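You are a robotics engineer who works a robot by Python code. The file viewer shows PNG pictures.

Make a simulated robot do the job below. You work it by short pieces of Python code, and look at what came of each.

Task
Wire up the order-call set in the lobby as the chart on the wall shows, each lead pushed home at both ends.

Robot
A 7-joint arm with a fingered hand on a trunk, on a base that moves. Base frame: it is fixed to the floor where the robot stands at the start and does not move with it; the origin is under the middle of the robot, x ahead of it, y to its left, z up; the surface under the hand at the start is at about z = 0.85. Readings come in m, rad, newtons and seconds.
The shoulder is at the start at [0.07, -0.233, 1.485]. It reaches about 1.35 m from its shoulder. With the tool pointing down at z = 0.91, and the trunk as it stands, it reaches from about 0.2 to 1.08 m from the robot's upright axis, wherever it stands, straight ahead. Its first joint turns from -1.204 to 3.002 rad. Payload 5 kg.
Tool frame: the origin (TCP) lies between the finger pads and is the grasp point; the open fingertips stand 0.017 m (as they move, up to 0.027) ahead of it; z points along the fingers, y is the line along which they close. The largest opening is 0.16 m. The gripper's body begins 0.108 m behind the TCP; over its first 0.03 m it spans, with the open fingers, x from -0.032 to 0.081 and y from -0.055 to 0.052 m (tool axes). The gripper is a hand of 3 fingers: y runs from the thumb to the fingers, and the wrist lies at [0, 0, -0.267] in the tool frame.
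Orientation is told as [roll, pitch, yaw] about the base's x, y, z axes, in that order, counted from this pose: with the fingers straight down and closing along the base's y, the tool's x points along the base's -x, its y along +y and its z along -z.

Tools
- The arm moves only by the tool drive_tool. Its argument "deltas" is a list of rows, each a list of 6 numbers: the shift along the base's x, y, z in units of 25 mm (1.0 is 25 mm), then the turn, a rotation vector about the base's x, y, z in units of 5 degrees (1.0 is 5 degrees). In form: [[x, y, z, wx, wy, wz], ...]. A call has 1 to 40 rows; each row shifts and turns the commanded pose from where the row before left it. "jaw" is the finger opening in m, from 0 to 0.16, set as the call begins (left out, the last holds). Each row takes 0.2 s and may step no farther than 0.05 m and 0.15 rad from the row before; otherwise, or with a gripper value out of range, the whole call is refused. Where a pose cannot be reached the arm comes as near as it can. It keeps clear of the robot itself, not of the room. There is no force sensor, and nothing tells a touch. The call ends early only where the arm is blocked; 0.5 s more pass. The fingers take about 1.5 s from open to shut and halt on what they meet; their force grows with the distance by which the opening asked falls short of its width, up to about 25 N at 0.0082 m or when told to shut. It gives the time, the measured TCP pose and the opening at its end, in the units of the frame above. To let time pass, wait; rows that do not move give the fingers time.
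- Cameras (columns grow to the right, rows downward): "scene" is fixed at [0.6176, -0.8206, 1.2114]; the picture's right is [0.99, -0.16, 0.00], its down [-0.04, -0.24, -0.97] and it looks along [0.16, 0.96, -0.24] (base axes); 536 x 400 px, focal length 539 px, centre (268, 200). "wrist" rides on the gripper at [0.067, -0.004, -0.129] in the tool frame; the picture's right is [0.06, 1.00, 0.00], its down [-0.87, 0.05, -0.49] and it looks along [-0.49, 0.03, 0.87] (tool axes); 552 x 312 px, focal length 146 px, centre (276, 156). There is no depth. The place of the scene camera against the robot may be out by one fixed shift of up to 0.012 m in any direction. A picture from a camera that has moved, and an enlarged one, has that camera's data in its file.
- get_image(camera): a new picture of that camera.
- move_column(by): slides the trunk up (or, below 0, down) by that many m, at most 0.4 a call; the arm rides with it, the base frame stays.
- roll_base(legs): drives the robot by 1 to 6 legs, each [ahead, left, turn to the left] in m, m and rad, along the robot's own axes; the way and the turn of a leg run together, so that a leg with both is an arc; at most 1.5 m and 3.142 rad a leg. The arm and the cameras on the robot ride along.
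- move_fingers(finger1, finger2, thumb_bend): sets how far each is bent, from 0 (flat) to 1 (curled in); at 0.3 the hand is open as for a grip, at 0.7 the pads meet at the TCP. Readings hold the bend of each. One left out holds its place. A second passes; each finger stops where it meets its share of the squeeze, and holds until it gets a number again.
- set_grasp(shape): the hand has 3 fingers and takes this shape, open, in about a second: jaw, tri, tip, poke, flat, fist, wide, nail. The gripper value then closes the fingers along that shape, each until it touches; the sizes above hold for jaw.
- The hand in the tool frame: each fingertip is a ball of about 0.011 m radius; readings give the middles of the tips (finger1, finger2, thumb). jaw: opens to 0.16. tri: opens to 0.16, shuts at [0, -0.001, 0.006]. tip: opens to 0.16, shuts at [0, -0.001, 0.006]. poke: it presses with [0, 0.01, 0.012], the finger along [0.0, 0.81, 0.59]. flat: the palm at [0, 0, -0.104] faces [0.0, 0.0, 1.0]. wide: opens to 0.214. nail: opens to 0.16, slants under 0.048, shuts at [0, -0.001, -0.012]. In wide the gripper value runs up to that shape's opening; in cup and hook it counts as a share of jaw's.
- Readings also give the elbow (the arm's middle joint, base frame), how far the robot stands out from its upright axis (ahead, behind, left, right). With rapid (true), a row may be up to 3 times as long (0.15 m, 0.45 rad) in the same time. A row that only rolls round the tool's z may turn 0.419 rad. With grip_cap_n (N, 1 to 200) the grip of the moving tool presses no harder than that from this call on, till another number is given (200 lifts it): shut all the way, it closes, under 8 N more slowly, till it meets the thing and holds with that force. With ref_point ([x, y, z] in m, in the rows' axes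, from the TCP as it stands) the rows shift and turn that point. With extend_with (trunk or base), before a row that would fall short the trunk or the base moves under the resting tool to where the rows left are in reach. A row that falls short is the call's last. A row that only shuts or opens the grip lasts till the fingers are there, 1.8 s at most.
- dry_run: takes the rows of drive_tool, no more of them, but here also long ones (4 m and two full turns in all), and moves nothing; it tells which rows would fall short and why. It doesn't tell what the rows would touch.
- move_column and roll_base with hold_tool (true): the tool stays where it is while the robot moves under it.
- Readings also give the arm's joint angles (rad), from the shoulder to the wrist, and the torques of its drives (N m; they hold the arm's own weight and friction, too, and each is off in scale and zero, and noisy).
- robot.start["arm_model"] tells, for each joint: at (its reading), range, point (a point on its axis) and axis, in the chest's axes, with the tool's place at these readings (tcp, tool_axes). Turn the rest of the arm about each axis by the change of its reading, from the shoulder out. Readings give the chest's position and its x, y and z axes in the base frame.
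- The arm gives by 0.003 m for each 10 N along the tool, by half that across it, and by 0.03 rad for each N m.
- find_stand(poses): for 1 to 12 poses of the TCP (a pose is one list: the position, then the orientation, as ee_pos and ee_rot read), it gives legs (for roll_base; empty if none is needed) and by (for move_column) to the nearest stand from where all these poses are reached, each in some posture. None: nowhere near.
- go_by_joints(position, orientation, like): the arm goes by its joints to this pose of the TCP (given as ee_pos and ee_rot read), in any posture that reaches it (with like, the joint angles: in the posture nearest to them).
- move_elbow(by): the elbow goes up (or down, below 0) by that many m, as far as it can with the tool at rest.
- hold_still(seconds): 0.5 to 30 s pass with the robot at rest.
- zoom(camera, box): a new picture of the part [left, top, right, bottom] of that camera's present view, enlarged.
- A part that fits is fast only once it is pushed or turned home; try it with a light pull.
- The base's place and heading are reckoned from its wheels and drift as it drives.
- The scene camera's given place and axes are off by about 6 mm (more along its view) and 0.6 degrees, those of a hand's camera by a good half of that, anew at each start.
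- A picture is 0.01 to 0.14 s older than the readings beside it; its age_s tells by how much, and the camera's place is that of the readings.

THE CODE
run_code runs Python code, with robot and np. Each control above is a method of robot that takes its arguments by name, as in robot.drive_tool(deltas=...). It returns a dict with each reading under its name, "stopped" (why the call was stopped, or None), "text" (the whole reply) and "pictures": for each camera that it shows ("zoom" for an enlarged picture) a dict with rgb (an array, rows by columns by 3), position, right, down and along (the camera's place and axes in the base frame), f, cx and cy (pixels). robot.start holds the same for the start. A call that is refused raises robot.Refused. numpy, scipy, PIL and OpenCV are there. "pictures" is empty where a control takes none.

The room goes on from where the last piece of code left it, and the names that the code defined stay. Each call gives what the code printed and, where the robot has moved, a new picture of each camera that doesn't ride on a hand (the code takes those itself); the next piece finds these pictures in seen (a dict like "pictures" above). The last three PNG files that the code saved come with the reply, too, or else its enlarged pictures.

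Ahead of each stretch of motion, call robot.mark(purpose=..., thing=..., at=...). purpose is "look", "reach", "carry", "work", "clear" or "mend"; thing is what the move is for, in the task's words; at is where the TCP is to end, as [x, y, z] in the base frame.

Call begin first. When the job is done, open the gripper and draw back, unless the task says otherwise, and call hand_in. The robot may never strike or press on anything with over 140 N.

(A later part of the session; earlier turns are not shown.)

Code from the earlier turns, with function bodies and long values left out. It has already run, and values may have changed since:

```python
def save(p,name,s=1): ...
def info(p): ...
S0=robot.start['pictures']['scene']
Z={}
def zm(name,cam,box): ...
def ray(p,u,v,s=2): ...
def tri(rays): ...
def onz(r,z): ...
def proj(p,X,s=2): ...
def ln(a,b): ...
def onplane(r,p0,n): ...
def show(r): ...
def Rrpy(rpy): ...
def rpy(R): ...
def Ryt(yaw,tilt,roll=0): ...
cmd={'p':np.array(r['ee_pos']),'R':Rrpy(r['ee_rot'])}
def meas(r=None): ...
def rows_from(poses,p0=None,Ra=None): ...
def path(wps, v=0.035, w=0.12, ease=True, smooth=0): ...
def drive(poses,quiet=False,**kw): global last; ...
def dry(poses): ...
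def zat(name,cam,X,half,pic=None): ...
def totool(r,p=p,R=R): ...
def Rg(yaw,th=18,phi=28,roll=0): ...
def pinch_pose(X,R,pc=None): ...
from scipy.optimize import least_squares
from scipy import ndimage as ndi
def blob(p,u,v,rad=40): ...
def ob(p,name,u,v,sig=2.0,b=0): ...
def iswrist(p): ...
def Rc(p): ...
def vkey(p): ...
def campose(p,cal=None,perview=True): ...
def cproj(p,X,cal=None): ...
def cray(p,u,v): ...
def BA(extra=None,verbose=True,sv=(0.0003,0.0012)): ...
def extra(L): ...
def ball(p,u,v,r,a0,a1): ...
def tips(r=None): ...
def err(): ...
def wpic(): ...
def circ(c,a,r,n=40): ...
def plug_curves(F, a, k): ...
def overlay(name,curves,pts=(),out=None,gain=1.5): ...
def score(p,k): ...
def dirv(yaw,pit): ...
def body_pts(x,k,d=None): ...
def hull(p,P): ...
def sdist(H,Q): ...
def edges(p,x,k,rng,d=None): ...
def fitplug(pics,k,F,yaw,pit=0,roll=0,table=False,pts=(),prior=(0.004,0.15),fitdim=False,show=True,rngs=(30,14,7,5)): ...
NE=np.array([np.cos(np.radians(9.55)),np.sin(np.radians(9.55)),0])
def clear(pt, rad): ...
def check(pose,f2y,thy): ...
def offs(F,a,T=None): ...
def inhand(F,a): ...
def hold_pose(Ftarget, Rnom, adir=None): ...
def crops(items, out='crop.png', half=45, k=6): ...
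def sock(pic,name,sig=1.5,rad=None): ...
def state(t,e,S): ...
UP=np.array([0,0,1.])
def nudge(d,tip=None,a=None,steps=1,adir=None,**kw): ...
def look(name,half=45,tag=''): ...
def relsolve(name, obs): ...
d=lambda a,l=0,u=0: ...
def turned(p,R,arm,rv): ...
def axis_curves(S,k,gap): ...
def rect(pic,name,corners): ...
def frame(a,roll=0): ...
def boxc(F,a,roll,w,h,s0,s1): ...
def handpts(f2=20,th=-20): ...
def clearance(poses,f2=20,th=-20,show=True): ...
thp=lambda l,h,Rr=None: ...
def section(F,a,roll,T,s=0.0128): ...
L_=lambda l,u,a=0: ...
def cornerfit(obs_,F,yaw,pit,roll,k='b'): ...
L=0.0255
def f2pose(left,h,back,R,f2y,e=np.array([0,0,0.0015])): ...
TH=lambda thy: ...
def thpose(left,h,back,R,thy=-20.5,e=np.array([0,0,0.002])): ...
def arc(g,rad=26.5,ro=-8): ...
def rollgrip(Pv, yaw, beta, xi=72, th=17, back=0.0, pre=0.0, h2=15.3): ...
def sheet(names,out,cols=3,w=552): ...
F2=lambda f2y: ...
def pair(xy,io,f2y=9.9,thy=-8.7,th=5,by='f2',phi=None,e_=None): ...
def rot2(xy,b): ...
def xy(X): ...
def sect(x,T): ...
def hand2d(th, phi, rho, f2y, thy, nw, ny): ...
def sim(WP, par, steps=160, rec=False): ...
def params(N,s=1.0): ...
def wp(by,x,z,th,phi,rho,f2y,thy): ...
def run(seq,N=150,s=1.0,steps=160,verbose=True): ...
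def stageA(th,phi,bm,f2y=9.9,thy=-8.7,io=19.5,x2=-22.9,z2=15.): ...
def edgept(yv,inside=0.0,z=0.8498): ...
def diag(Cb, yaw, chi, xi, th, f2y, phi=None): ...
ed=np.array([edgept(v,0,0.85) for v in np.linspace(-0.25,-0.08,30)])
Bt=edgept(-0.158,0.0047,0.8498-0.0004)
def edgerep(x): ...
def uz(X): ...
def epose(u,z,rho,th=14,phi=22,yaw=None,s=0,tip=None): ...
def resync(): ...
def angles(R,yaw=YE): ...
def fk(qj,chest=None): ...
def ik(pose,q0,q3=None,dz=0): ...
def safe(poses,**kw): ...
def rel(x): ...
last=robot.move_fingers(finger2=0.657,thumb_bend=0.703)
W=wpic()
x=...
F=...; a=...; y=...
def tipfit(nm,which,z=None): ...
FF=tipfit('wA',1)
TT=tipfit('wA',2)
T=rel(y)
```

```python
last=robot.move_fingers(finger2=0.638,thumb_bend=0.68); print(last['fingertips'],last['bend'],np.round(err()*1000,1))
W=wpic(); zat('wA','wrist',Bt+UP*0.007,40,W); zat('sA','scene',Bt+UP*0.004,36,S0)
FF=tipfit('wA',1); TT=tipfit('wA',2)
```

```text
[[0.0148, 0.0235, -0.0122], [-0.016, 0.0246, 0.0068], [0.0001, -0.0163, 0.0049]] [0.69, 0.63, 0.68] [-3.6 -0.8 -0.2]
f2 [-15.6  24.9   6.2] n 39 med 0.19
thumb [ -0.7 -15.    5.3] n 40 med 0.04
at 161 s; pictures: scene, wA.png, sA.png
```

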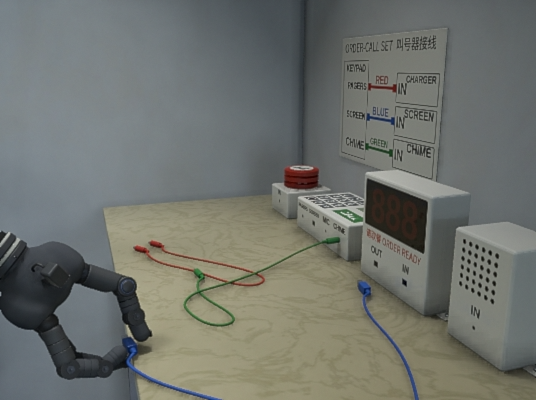

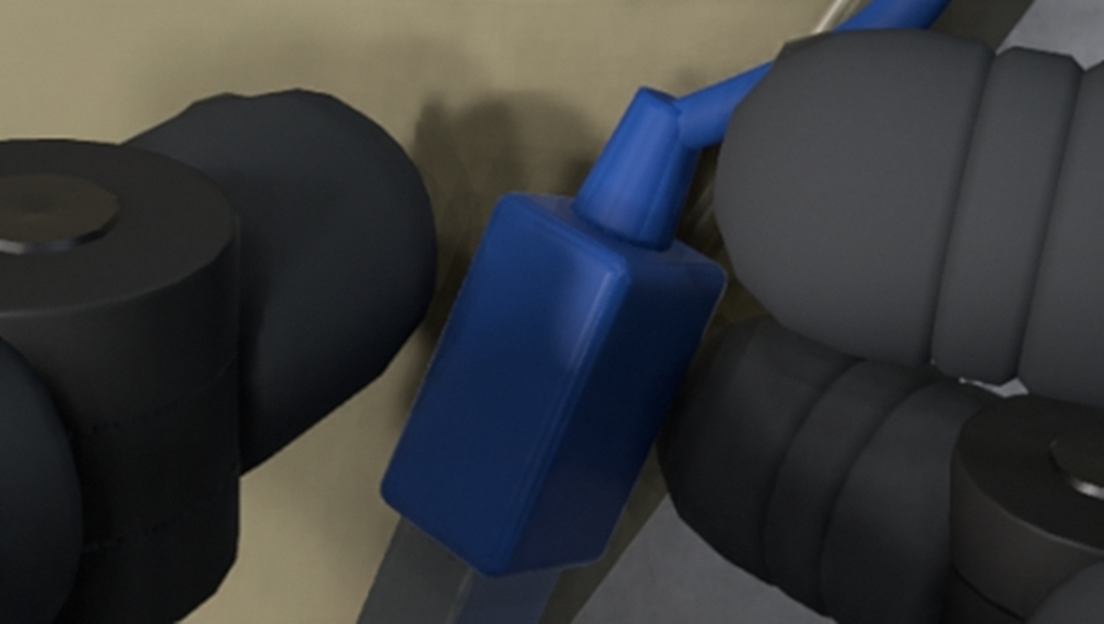

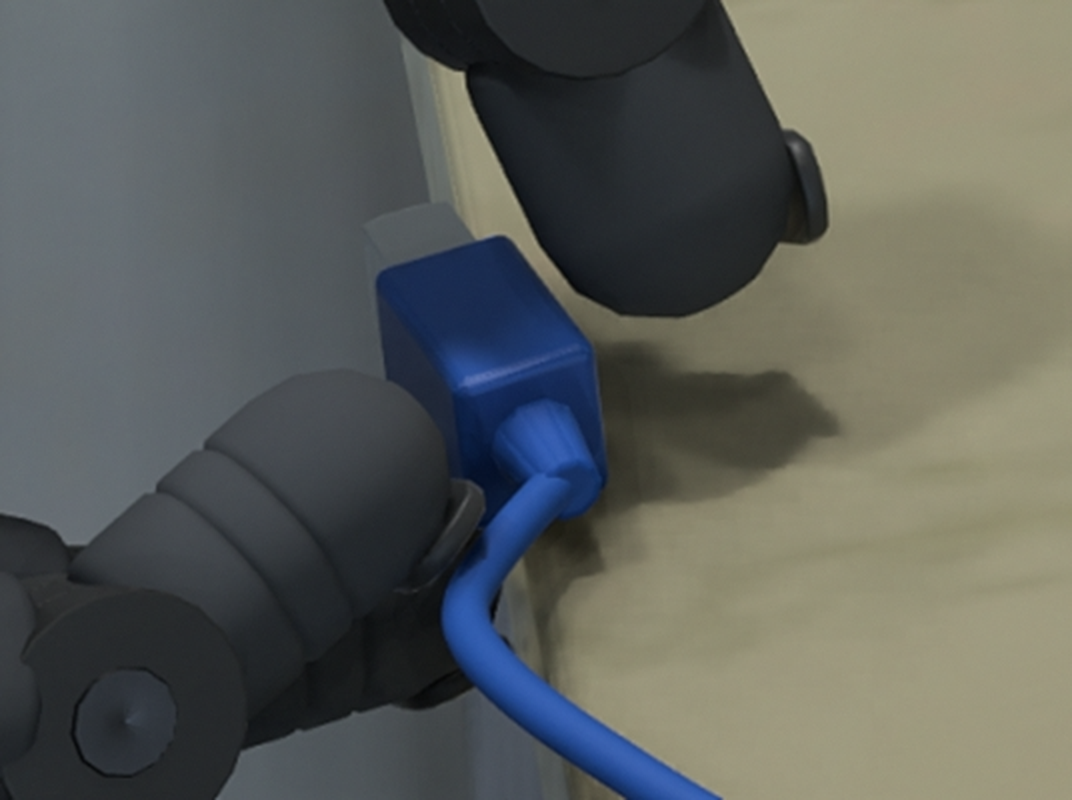

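```python
x=cornerfit([('wA',L,-1,1,502,194),('wA',L,1,1,624,266),('wA',L,1,-1,726,275),('wA',0,-1,1,381,494),('wA',0,1,1,488,577),('wA',0,1,-1,600,561),('wA',L+0.01,0,0,668,113),('sA',L,-1,-1,606,486),('sA',L,-1,1,593,347),('sA',L,1,1,455,392),('sA',0,1,1,377,274),('sA',0,-1,1,505,236),('sA',L+0.01,0,0,567,490)],x[:3],110,0,0)
edgerep(x); T=rel(x); a=dirv(x[3],x[4])
for n in('wA','sA'): overlay(n,boxc(x[:3],a,x[5],0.0127,0.0147,0,-L)+[ed],[(T[1],0.0105),(T[2],0.0116)])
```

```text
[ 0.5339 -0.1444  0.8559] [111.6331  -1.801   -2.6247] [-10.  -4.  -7.   1.  -2.  -6. -12.   2.  -6.   5.  -7.  -0.  -4.  -9.  -3.  12.  -8.   8.  -4.   4.  -8.   9.  -6.   8.  -5.   4.]
s 0 [[-9.4, -1.5], [3.0, -0.9], [2.2, 13.8]] (BL,BR,TR)
s 0.0128 [[-6.8, -1.1], [5.6, -0.5], [4.9, 14.2]] (BL,BR,TR)
s 0.0255 [[-4.1, -0.7], [8.3, -0.1], [7.6, 14.6]] (BL,BR,TR)
f1 left/up/behind [21.2  8.  38.7]
f2 left/up/behind [ 13.3 -16.1  13.9]
th left/up/behind [-16.8  14.1  15.3]
chi 52 gap 0.7 | xi 33 gap 0.8 | iota 45.2
at 161 s; pictures: wA_o.png, sA_o.png
```

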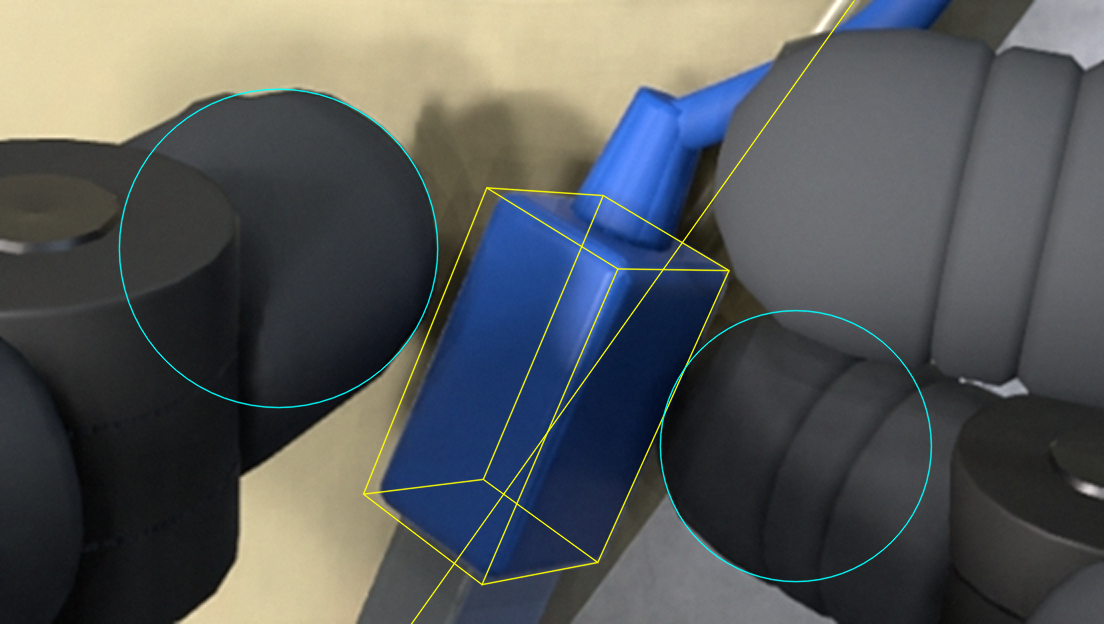

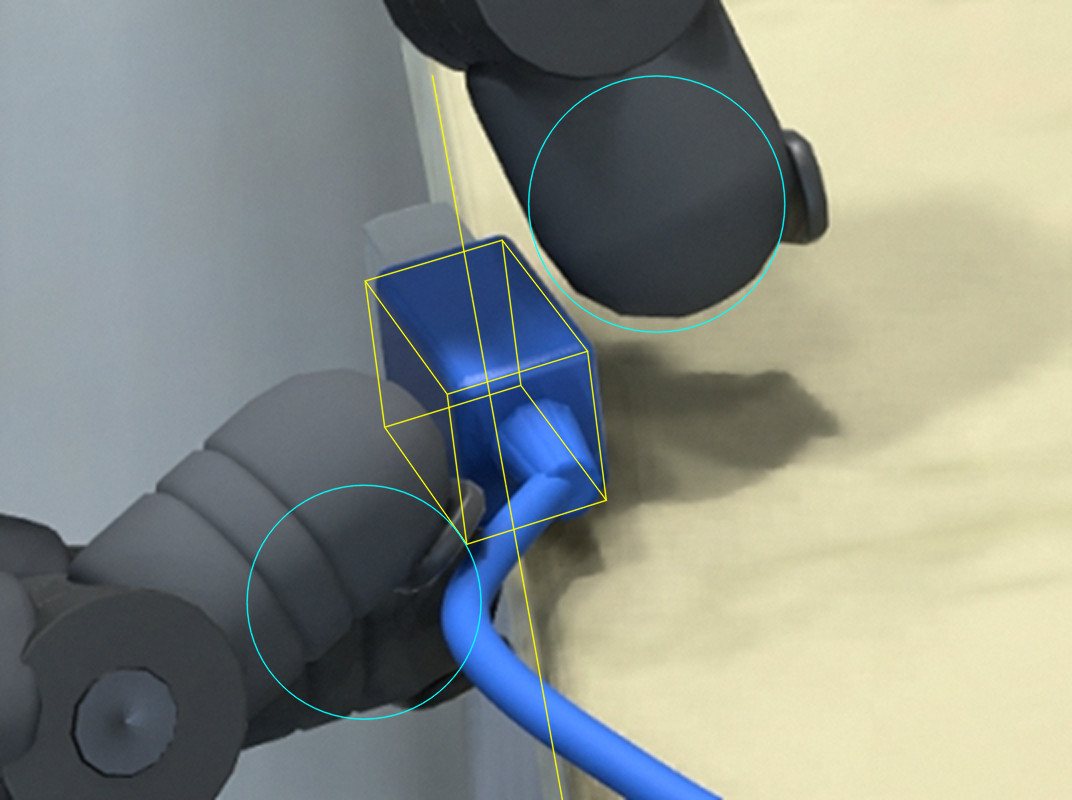

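```python
safe([(cmd['p']+UP*0.0011,cmd['R']),(cmd['p']+UP*0.0022,cmd['R'])])
W=wpic(); zat('wA','wrist',Bt+UP*0.007,40,W); zat('sA','scene',Bt+UP*0.004,36,S0); print(last['joint angles'])
```

```text
err mm [-1.4 -1.3  0.2] deg [ 0.18 -0.59  0.08]
[0.897, 0.789, -2.204, 2.258, 1.326, -1.147, -3.044]
at 162 s; pictures: scene, wA.png, sA.png
```

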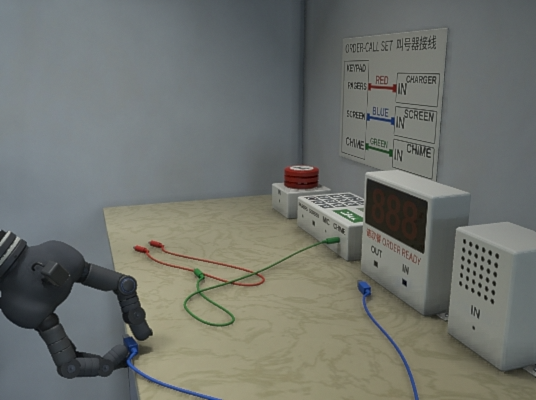

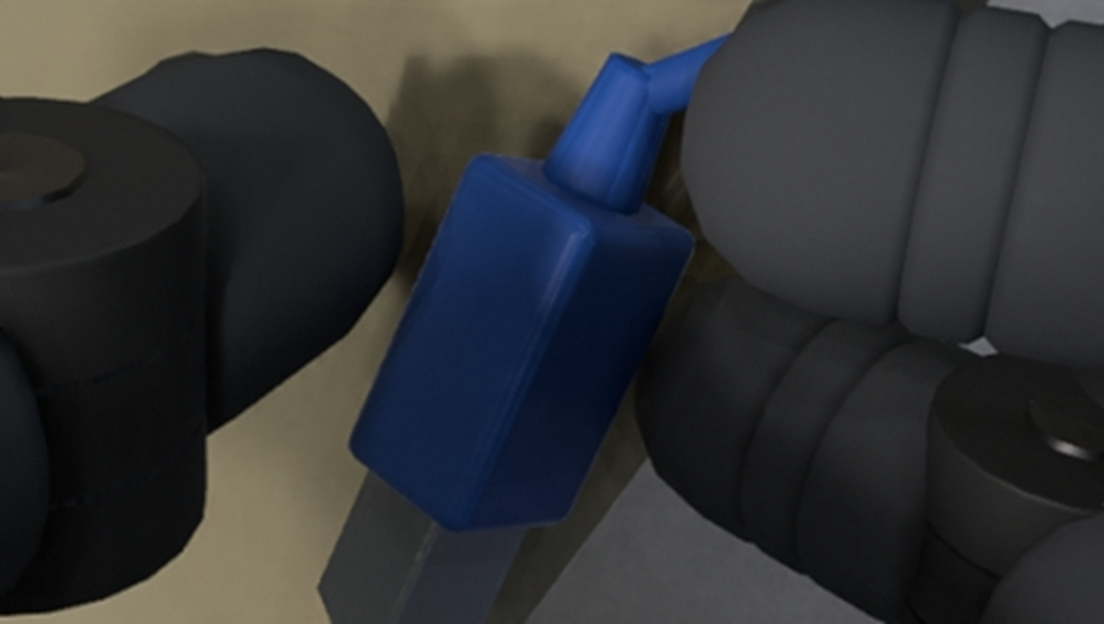

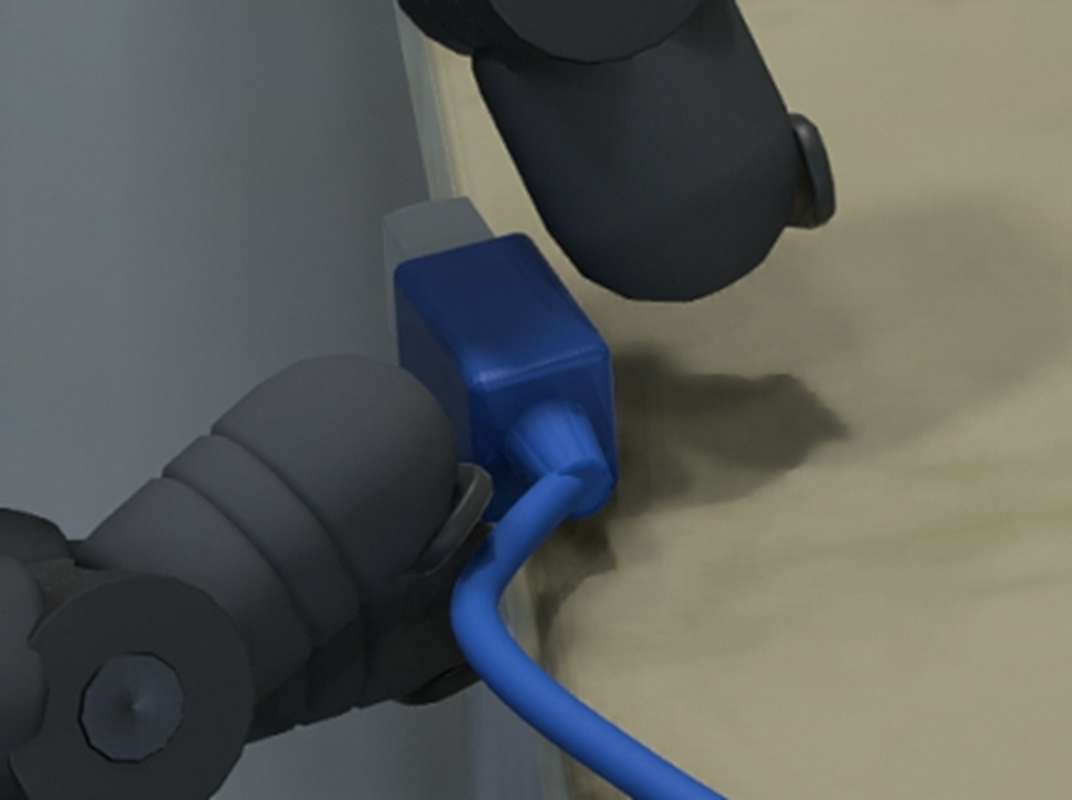

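```python
last=robot.move_fingers(finger2=0.658,thumb_bend=0.708); print(last['fingertips'],last['bend'],np.round(err()*1000,1))
W=wpic(); zat('wA','wrist',Bt+UP*0.007,40,W); zat('sA','scene',Bt+UP*0.004,36,S0)
FF=tipfit('wA',1); TT=tipfit('wA',2)
```

```text
[[0.0148, 0.0235, -0.0122], [-0.0152, 0.0218, 0.0062], [0.0003, -0.0135, 0.0041]] [0.69, 0.64, 0.69] [-3.9 -2.8 -2.7]
f2 [-14.8  22.3   6.2] n 40 med 0.19
thumb [ -0.1 -16.2   5.3] n 38 med 0.34
at 163 s; pictures: scene, wA.png, sA.png
```

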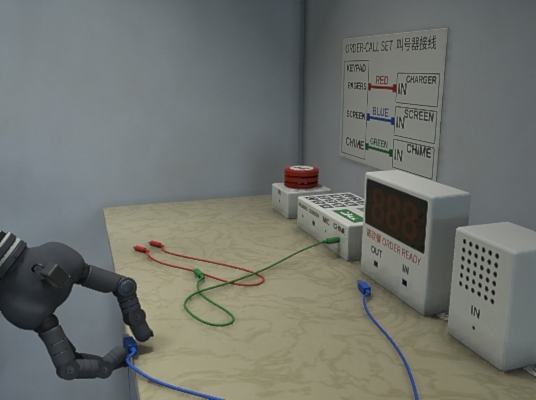

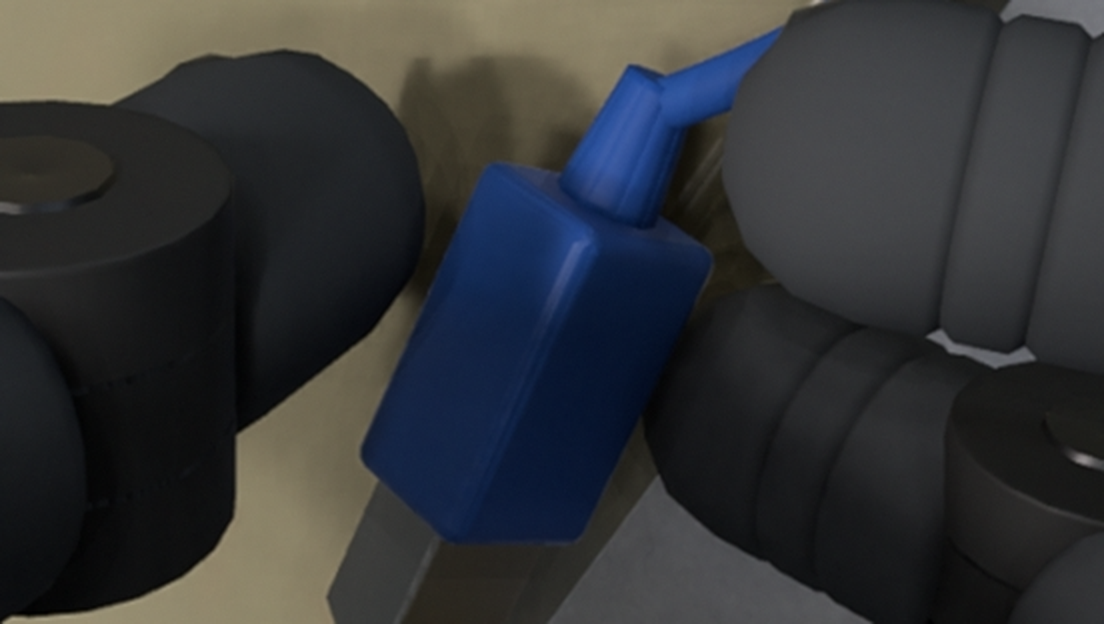

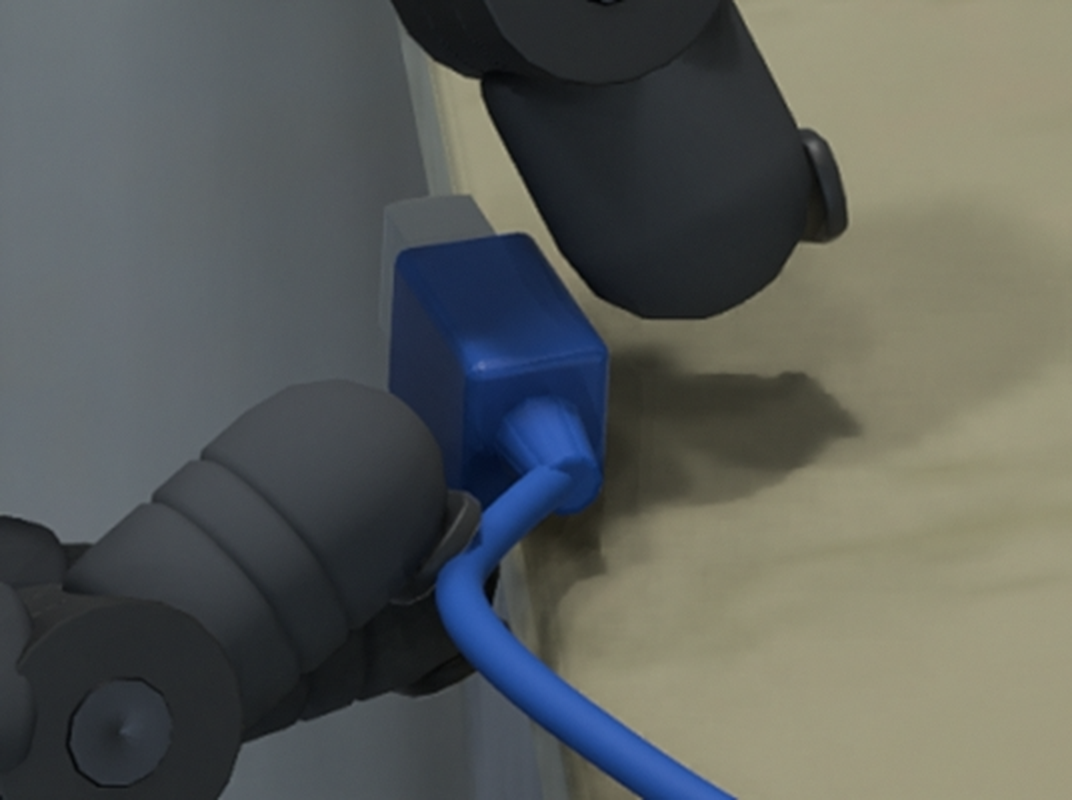

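```python
print(last['text'])
W=wpic(); zat('wA','wrist',Bt+UP*0.007,40,W); zat('sA','scene',Bt+UP*0.004,36,S0)
FF=tipfit('wA',1); TT=tipfit('wA',2)
```

```text
clock: 163.2
ee_pos: [0.5426, -0.1637, 0.8652]
ee_rot: [-0.754, 0.377, 2.059]
finger_gap: 0.028
shape: fingers
bend: [0.69, 0.64, 0.69]
fingertips: [[0.0148, 0.0235, -0.0122], [-0.0152, 0.0218, 0.0062], [0.0003, -0.0135, 0.0041]]
joint angles: [0.897, 0.789, -2.204, 2.258, 1.323, -1.154, -3.042]
joint torques: [36.39, 8.29, 16.5, 12.33, 2.27, 3.47, -0.1]
elbow: [0.3803, -0.6111, 1.2085]
trunk travel left (down, up): [-0.875, 0.065]
robot x, y, heading: [-0.0001, -0.0002, -0.001]
stands out: [0.573, 0.28, 0.28, 0.712]
chest position: [0.0032, -0.0073, 1.4835]
chest axes: [[1.0, 0.0, -0.0024], [0.0001, 1.0, 0.0045], [0.0024, -0.0045, 1.0]]
f2 [-14.7  22.2   6.2] n 39 med 0.18
thumb [  3.3 -15.    5.3] n 30 med 0.2
at 163 s; pictures: wA.png, sA.png
```

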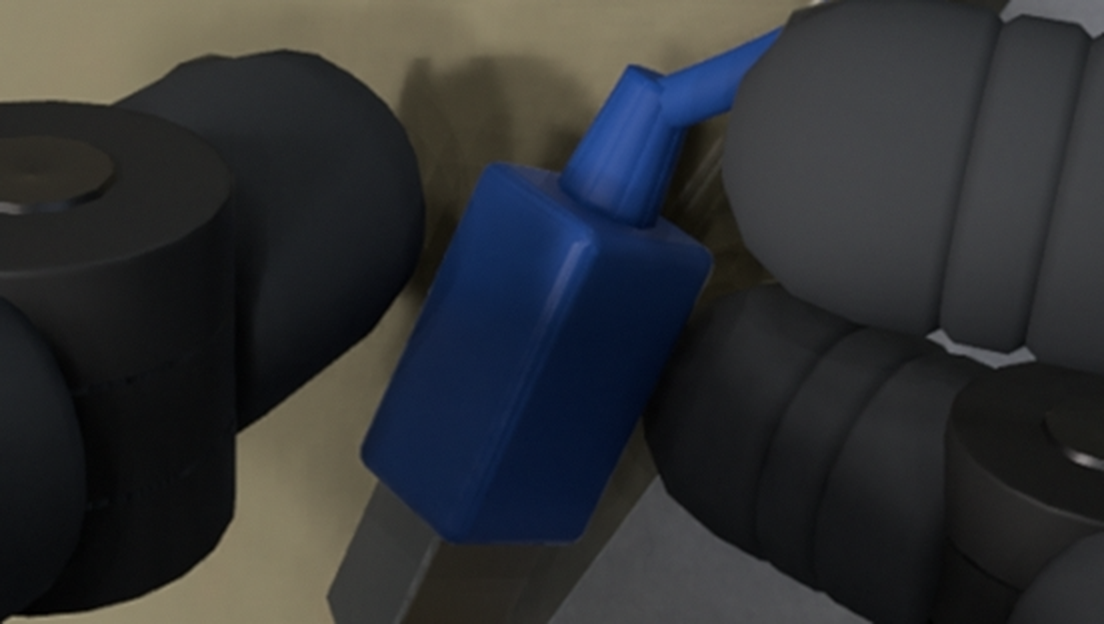

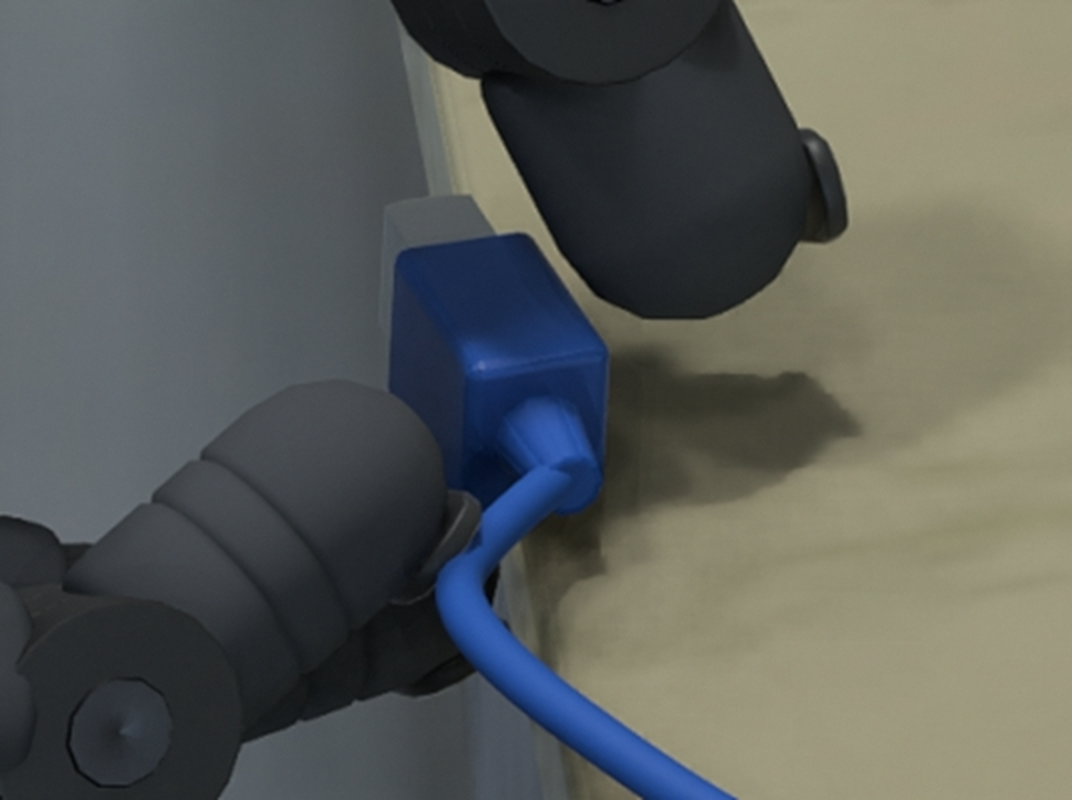

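```python
last=robot.move_fingers(thumb_bend=0.715); print(last['fingertips'],last['bend'],np.round(err()*1000,1),last['clock'])
W=wpic(); zat('wA','wrist',Bt+UP*0.007,40,W); zat('sA','scene',Bt+UP*0.004,36,S0)
FF=tipfit('wA',1); TT=tipfit('wA',2)
```

```text
[[0.0149, 0.0238, -0.0123], [-0.0152, 0.0218, 0.0062], [0.0, -0.0152, 0.0059]] [0.69, 0.64, 0.69] [-4.3 -3.  -2.8] 164.7
f2 [-15.3  25.    6.2] n 36 med 0.22
thumb [  1.4 -16.    5.3] n 40 med 0.05
at 165 s; pictures: scene, wA.png, sA.png
```

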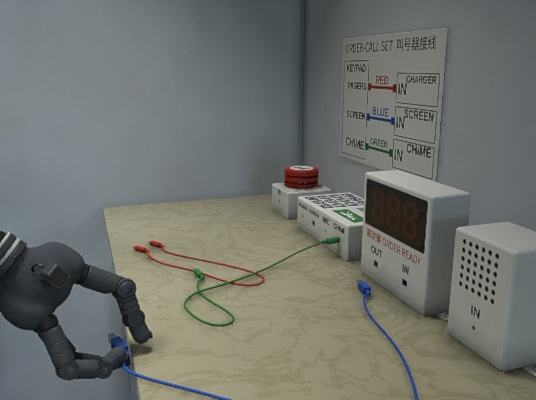

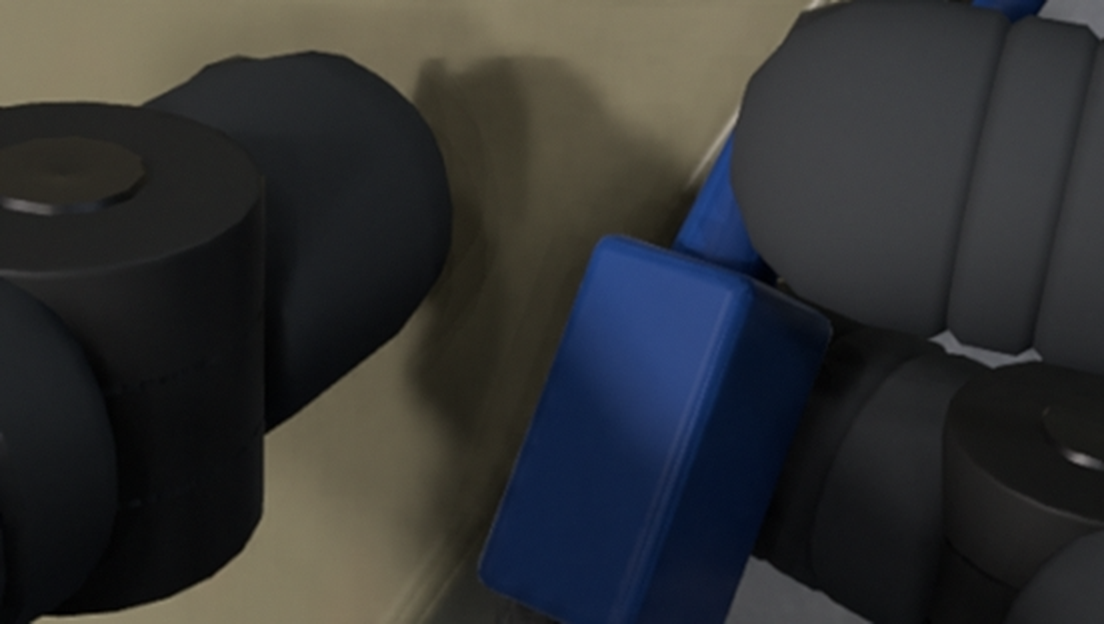

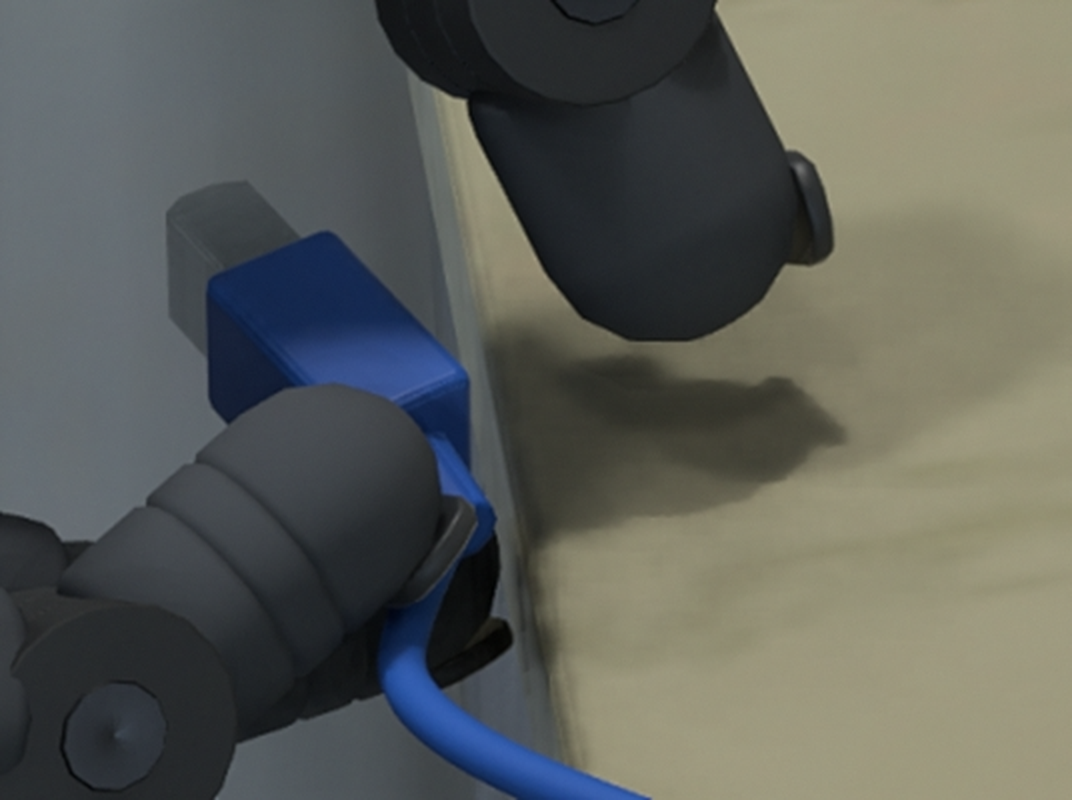

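```python
W=wpic(); zat('wB','wrist',Bt+UP*0.008-NE*0.014,55,W); zat('sB','scene',Bt-NE*0.012,70,S0); save(W,'wrist_now.png',2)
x=cornerfit([('wA',L,-1,1,603,236),('wA',L,1,1,748,282),('wA',L,1,-1,831,322),('wA',0,-1,1,479,578),('sA',L,-1,1,469,377),('sA',0,1,1,208,282),('sA',0,-1,1,330,231),('sA',0,1,-1,211,404),('sA',L+0.01,0,0,474,527)],x[:3]-NE*0.015,120,10,-10)
edgerep(x); FF=np.array([-0.0148,0.0222,0.0062]); TT=np.array([0,-0.0152,0.0053]); T=rel(x); a=dirv(x[3],x[4])
print([uz(t) for t in T])
```

```text
[ 0.52   -0.1531  0.8632] [123.9997  10.5327  -3.84  ] [ -6.  -6.   1.  -1.   2.  -2. -11.   6.   2.   3.  -4.   2.  -2.   0.   0.   6.  -5.   5.]
s 0 [[-24.8, 5.8], [-13.2, 6.6], [-13.0, 21.0]] (BL,BR,TR)
s 0.0128 [[-19.6, 3.4], [-8.0, 4.3], [-7.7, 18.7]] (BL,BR,TR)
s 0.0255 [[-14.4, 1.1], [-2.8, 2.0], [-2.6, 16.4]] (BL,BR,TR)
f1 left/up/behind [14.1  8.  34.3]
f2 left/up/behind [  0.1 -19.1  17.4]
th left/up/behind [-28.    9.7  18.7]
chi 118 gap 2.8 | xi 6 gap 10.2 | iota 45.7
[array([-19. ,  14.1, -25.3]), array([-13.4,  -8.5,   0.7]), array([13.2, 21.4,  5.3])]
at 165 s; pictures: wB.png, sB.png, wrist_now.png
```

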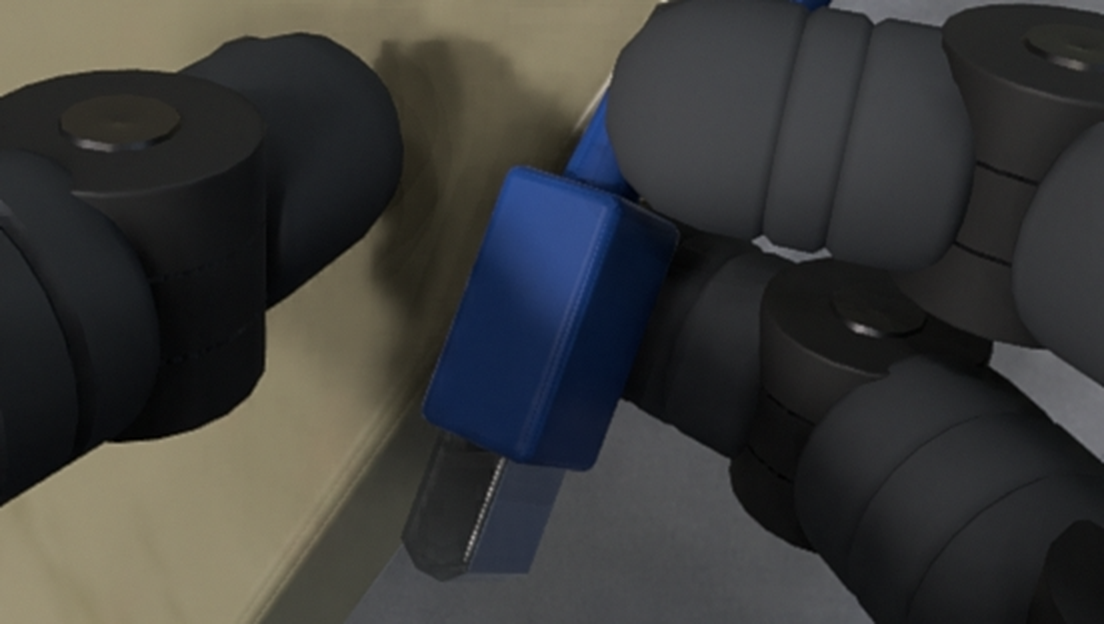

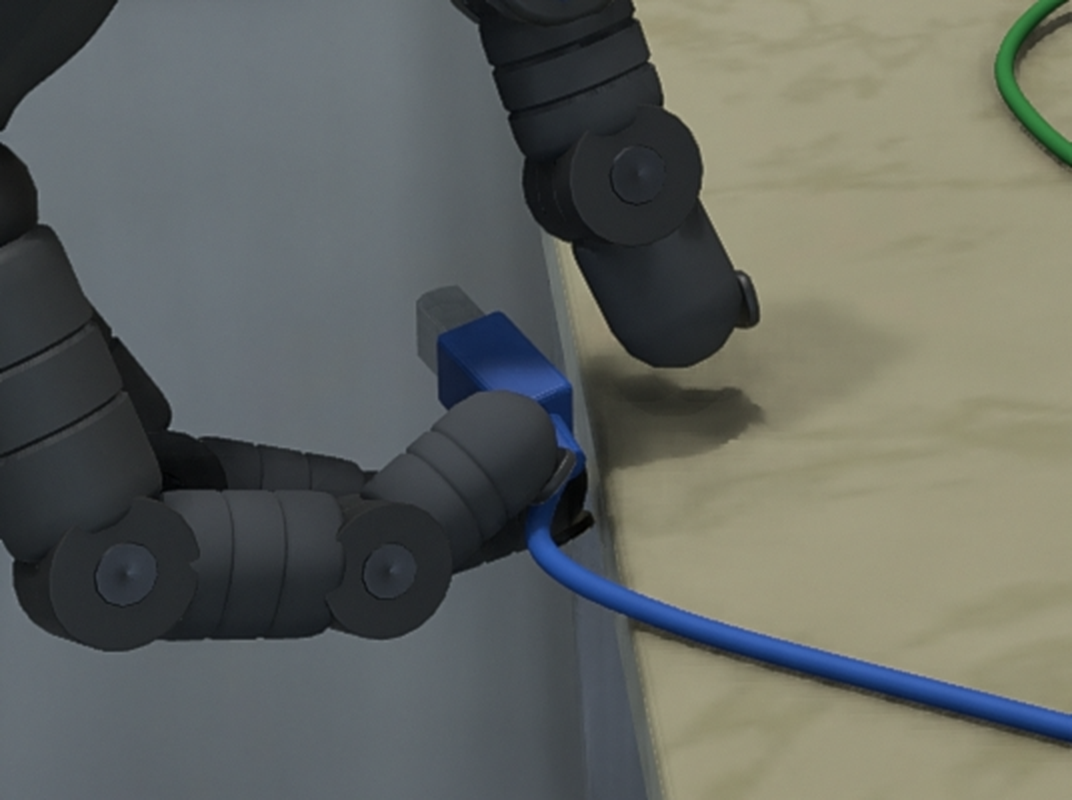

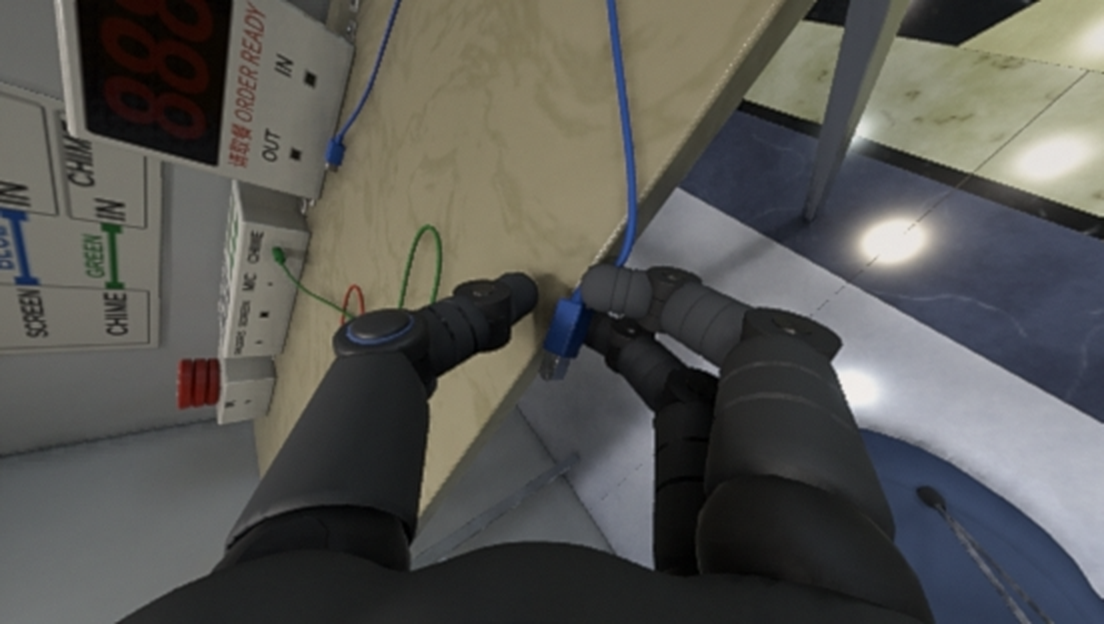

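```python
xnow=x.copy()
x2=cornerfit([('wA',L,-1,1,490+8,163),('wA',L,1,1,597+8,241),('wA',L,1,-1,712+8,262),('wA',0,-1,1,360+8,457),('wA',0,1,1,450+8,542),('wA',0,1,-1,579+8,541),('sA',L,-1,1,608,352),('sA',L,1,1,467,374),('sA',0,1,1,397,256),('sA',0,-1,1,529,233),('sA',L+0.01,0,0,566,486)],Bt+np.array([-0.004,0.013,0.007]),110,0,5)
edgerep(x2); FF=np.array([-0.0148,0.0222,0.0062]); TT=np.array([0,-0.0162,0.0053]); T=rel(x2)
print('thumb model in scene',cproj(Z['sA'],T[2]),'seen (676,191)')
```

```text
[ 0.5355 -0.1459  0.8575] [109.4819  -1.6646   5.116 ] [ -7.  -6.  -7.  -2.   6.  -8. -10.   0.  -6.   8.  -4.   2.  -6.   5.  -1.   4.  -4.   6.  -3.   9.  -3.   4.]
s 0 [[-9.2, 1.0], [3.3, -0.2], [4.5, 14.5]] (BL,BR,TR)
s 0.0128 [[-6.9, 1.3], [5.5, 0.2], [6.7, 14.8]] (BL,BR,TR)
s 0.0255 [[-4.8, 1.7], [7.7, 0.6], [8.9, 15.2]] (BL,BR,TR)
f1 left/up/behind [22.8  3.2 39.4]
f2 left/up/behind [ 10.9 -17.7  14. ]
th left/up/behind [-13.9  15.2  14.7]
chi 66 gap 0.8 | xi 46 gap -0.7 | iota 52.9
thumb model in scene [657.0995 209.2876] seen (676,191)
at 165 s; pictures: none, as the robot has not moved
```

```python
e=np.array([-0.002,-0.0015,0.001]); FF=np.array([-0.0148,0.021,0.0062]); TT=np.array([0,-0.015,0.0053])
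w=[epose(-13.0,-6.5,-42,-2,28,s=0.8,tip=FF),epose(-12.3,-3,-34,-2,27,s=0.8,tip=FF)]
for q in w: print(uz(q[0]+e+q[1]@TT),check((q[0]+e-NE*0.0013,q[1]),21,-15))
robot.mark(purpose='mend',thing='blue lead plug: back onto the counter',at=w[-1][0].tolist())
safe(path(w,v=0.002,w=0.03))
p,R=meas(); print('thumb',uz(p+R@TT),'f2',uz(p+R@FF), last['joint angles'],last['fingertips'])
W=wpic(); zat('wA','wrist',Bt+UP*0.01-NE*0.008,45,W); zat('sA','scene',Bt+UP*0.004,45,S0)
```

```text
[15.3 20.   4.7] {'f1': 12.2, 'f1nA': 9.0, 'f1nB': 10.7, 'f2': 2.6, 'f2nA': 1.5, 'f2nB': 5.4, 'th': 8.7, 'thnA': 16.1, 'thnB': 12.1}
[19.4 19.3  4. ] {'f1': 12.6, 'f1nA': 9.6, 'f1nB': 12.0, 'f2': 1.9, 'f2nA': 2.2, 'f2nB': 6.5, 'th': 8.1, 'thnA': 13.4, 'thnB': 10.0}
err mm [-2.5  0.9 -0.7] deg [ 0.15 -0.96  0.28]
thumb [19.2 17.9  6.5] f2 [-12.1  -5.    3.1] [0.675, 0.93, -1.463, 2.283, -0.529, -1.262, -1.735] [[0.0149, 0.0238, -0.0123], [-0.0155, 0.0195, 0.0064], [0.0007, -0.0101, 0.004]]
at 167 s; pictures: scene, wA.png, sA.png
```

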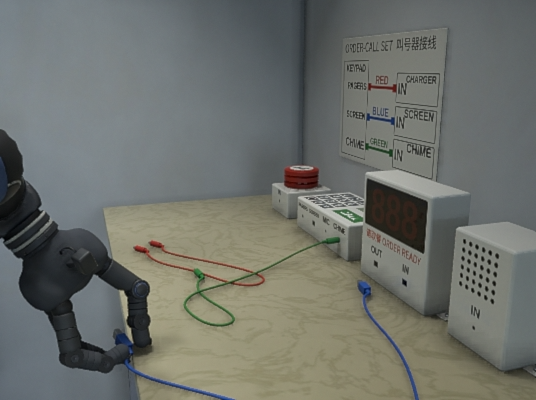

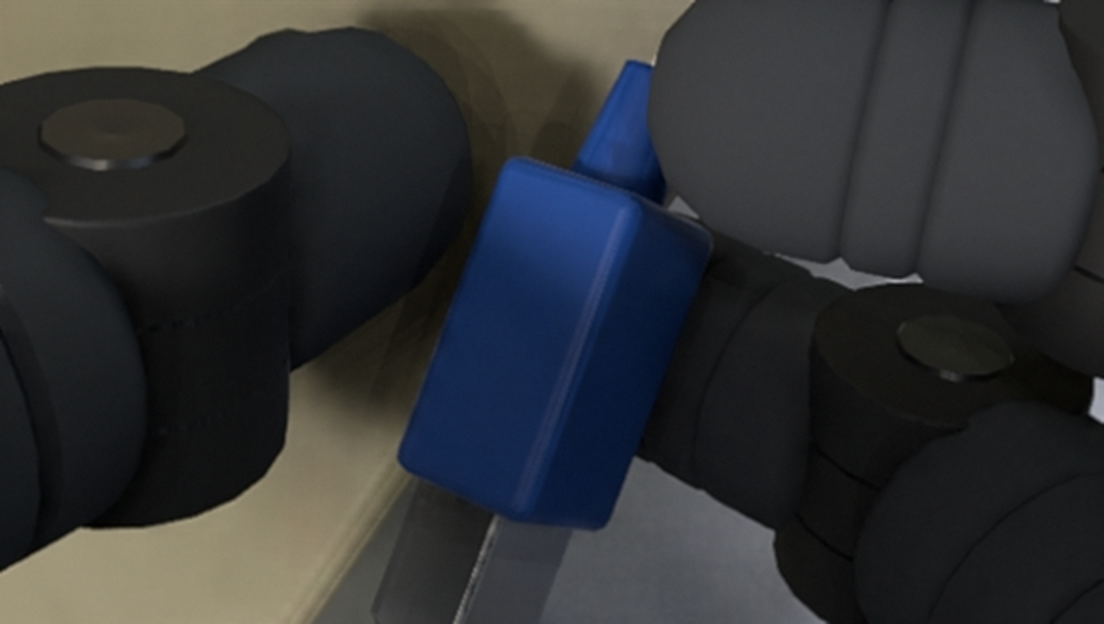

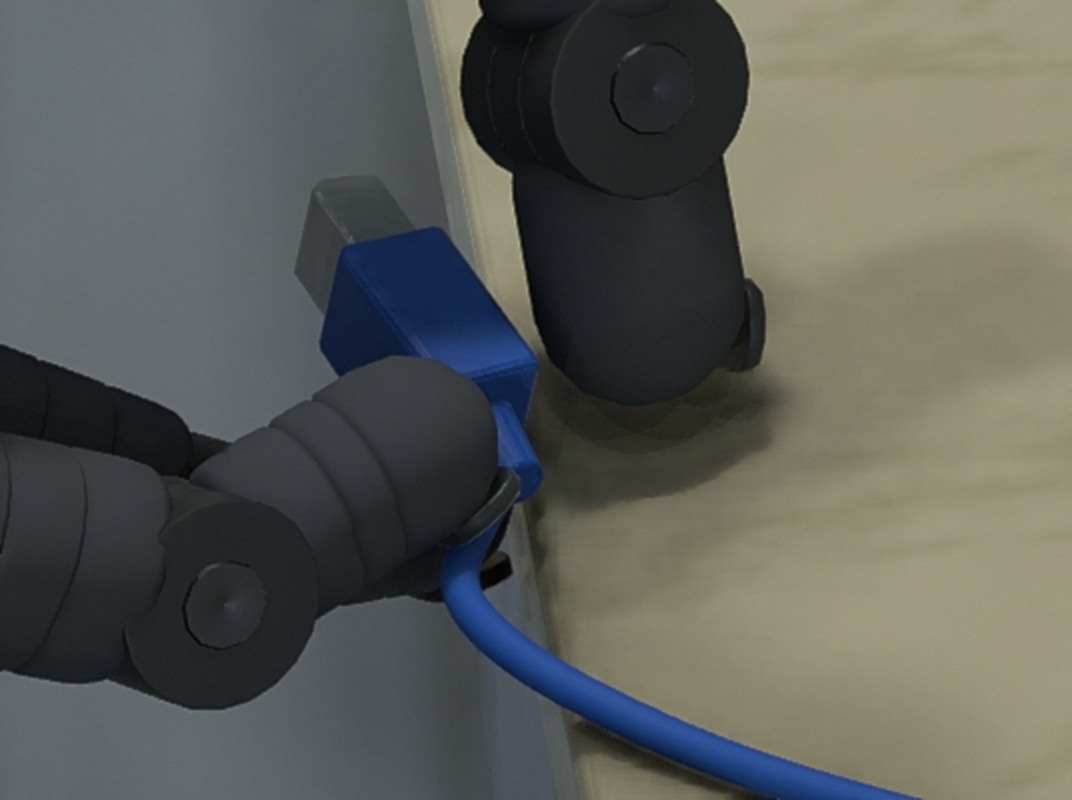

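```python
x=cornerfit([('wA',L,-1,1,508,158),('wA',L,1,1,640,200),('wA',L,1,-1,713,236),('wA',0,-1,1,398,462),('wA',0,1,1,515,520),('wA',0,1,-1,604,529),('sA',L,-1,1,537,361),('sA',0,1,1,342,248),('sA',0,-1,1,439,226),('sA',0,1,-1,320,345),('sA',L+0.01,0,0,521,478)],xnow[:3],118,10,10)
edgerep(x); FF=np.array([-0.0148,0.0195,0.0062]); TT=np.array([0,-0.0098,0.0053]); T=rel(x); a=dirv(x[3],x[4])
print([uz(t) for t in T], last['elbow'])
```

```text
[ 0.5258 -0.1511  0.8674] [119.9763  14.8293   6.9329] [ -4.  -9.  -2.  -3.   1.  -6. -12.   2.  -1.   7.  -4.   3.  -1.   3.  -7.   2.  -3.   2.  -4.   7.  -6.   7.]
s 0 [[-20.1, 11.3], [-8.4, 9.8], [-5.4, 23.9]] (BL,BR,TR)
s 0.0128 [[-15.8, 8.0], [-4.1, 6.5], [-1.1, 20.6]] (BL,BR,TR)
s 0.0255 [[-11.5, 4.7], [0.2, 3.3], [3.2, 17.4]] (BL,BR,TR)
f1 left/up/behind [13.8  7.1 34. ]
f2 left/up/behind [ -1.7 -18.4  15.5]
th left/up/behind [-23.7   5.7  19.1]
chi 126 gap 3.1 | xi -6 gap 5.9 | iota 47.4
[array([-13.9,  17.3, -23.7]), array([-11. ,  -4.2,   3.8]), array([15.4, 15.3,  4.1])] [0.3002, -0.659, 1.2026]
at 167 s; pictures: none, as the robot has not moved
```

```python
e=np.array([-0.002,0.0,0.0])
w=[epose(-11.6,0,-26,-2,27,s=1.5,tip=FF),epose(-10.8,5.2,-16,-2,27,s=1.5,tip=FF)]
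for q in w: print(uz(q[0]+e+q[1]@TT),check((q[0]+e-NE*0.0013,q[1]),19.5,-9.8))
safe(path(w,v=0.002,w=0.035))
p,R=meas(); print('thumb',uz(p+R@TT),'f2',uz(p+R@FF), last['joint angles'],last['fingertips'])
W=wpic(); zat('wA','wrist',Bt+UP*0.014-NE*0.004,45,W); zat('sA','scene',Bt+UP*0.008,45,S0)
```

```text
[17.5 15.2  1.6] {'f1': 13.3, 'f1nA': 10.3, 'f1nB': 12.5, 'f2': 1.2, 'f2nA': 3.0, 'f2nB': 7.7, 'th': 4.0, 'thnA': 7.2, 'thnB': 4.5}
[20.5 15.1  1.6] {'f1': 16.2, 'f1nA': 13.4, 'f1nB': 15.3, 'f2': 1.5, 'f2nA': 4.4, 'f2nB': 9.5, 'th': 4.0, 'thnA': 4.9, 'thnB': 3.0}
err mm [-0.6  0.1 -0.3] deg [-0.14 -0.83  0.13]
thumb [21.9 14.9  1.5] f2 [-9.3  4.5  1.2] [0.96, 0.759, -1.501, 2.187, -1.445, -0.855, -0.864] [[0.0149, 0.0238, -0.0123], [-0.0153, 0.021, 0.007], [0.0007, -0.0101, 0.004]]
at 170 s; pictures: scene, wA.png, sA.png
```

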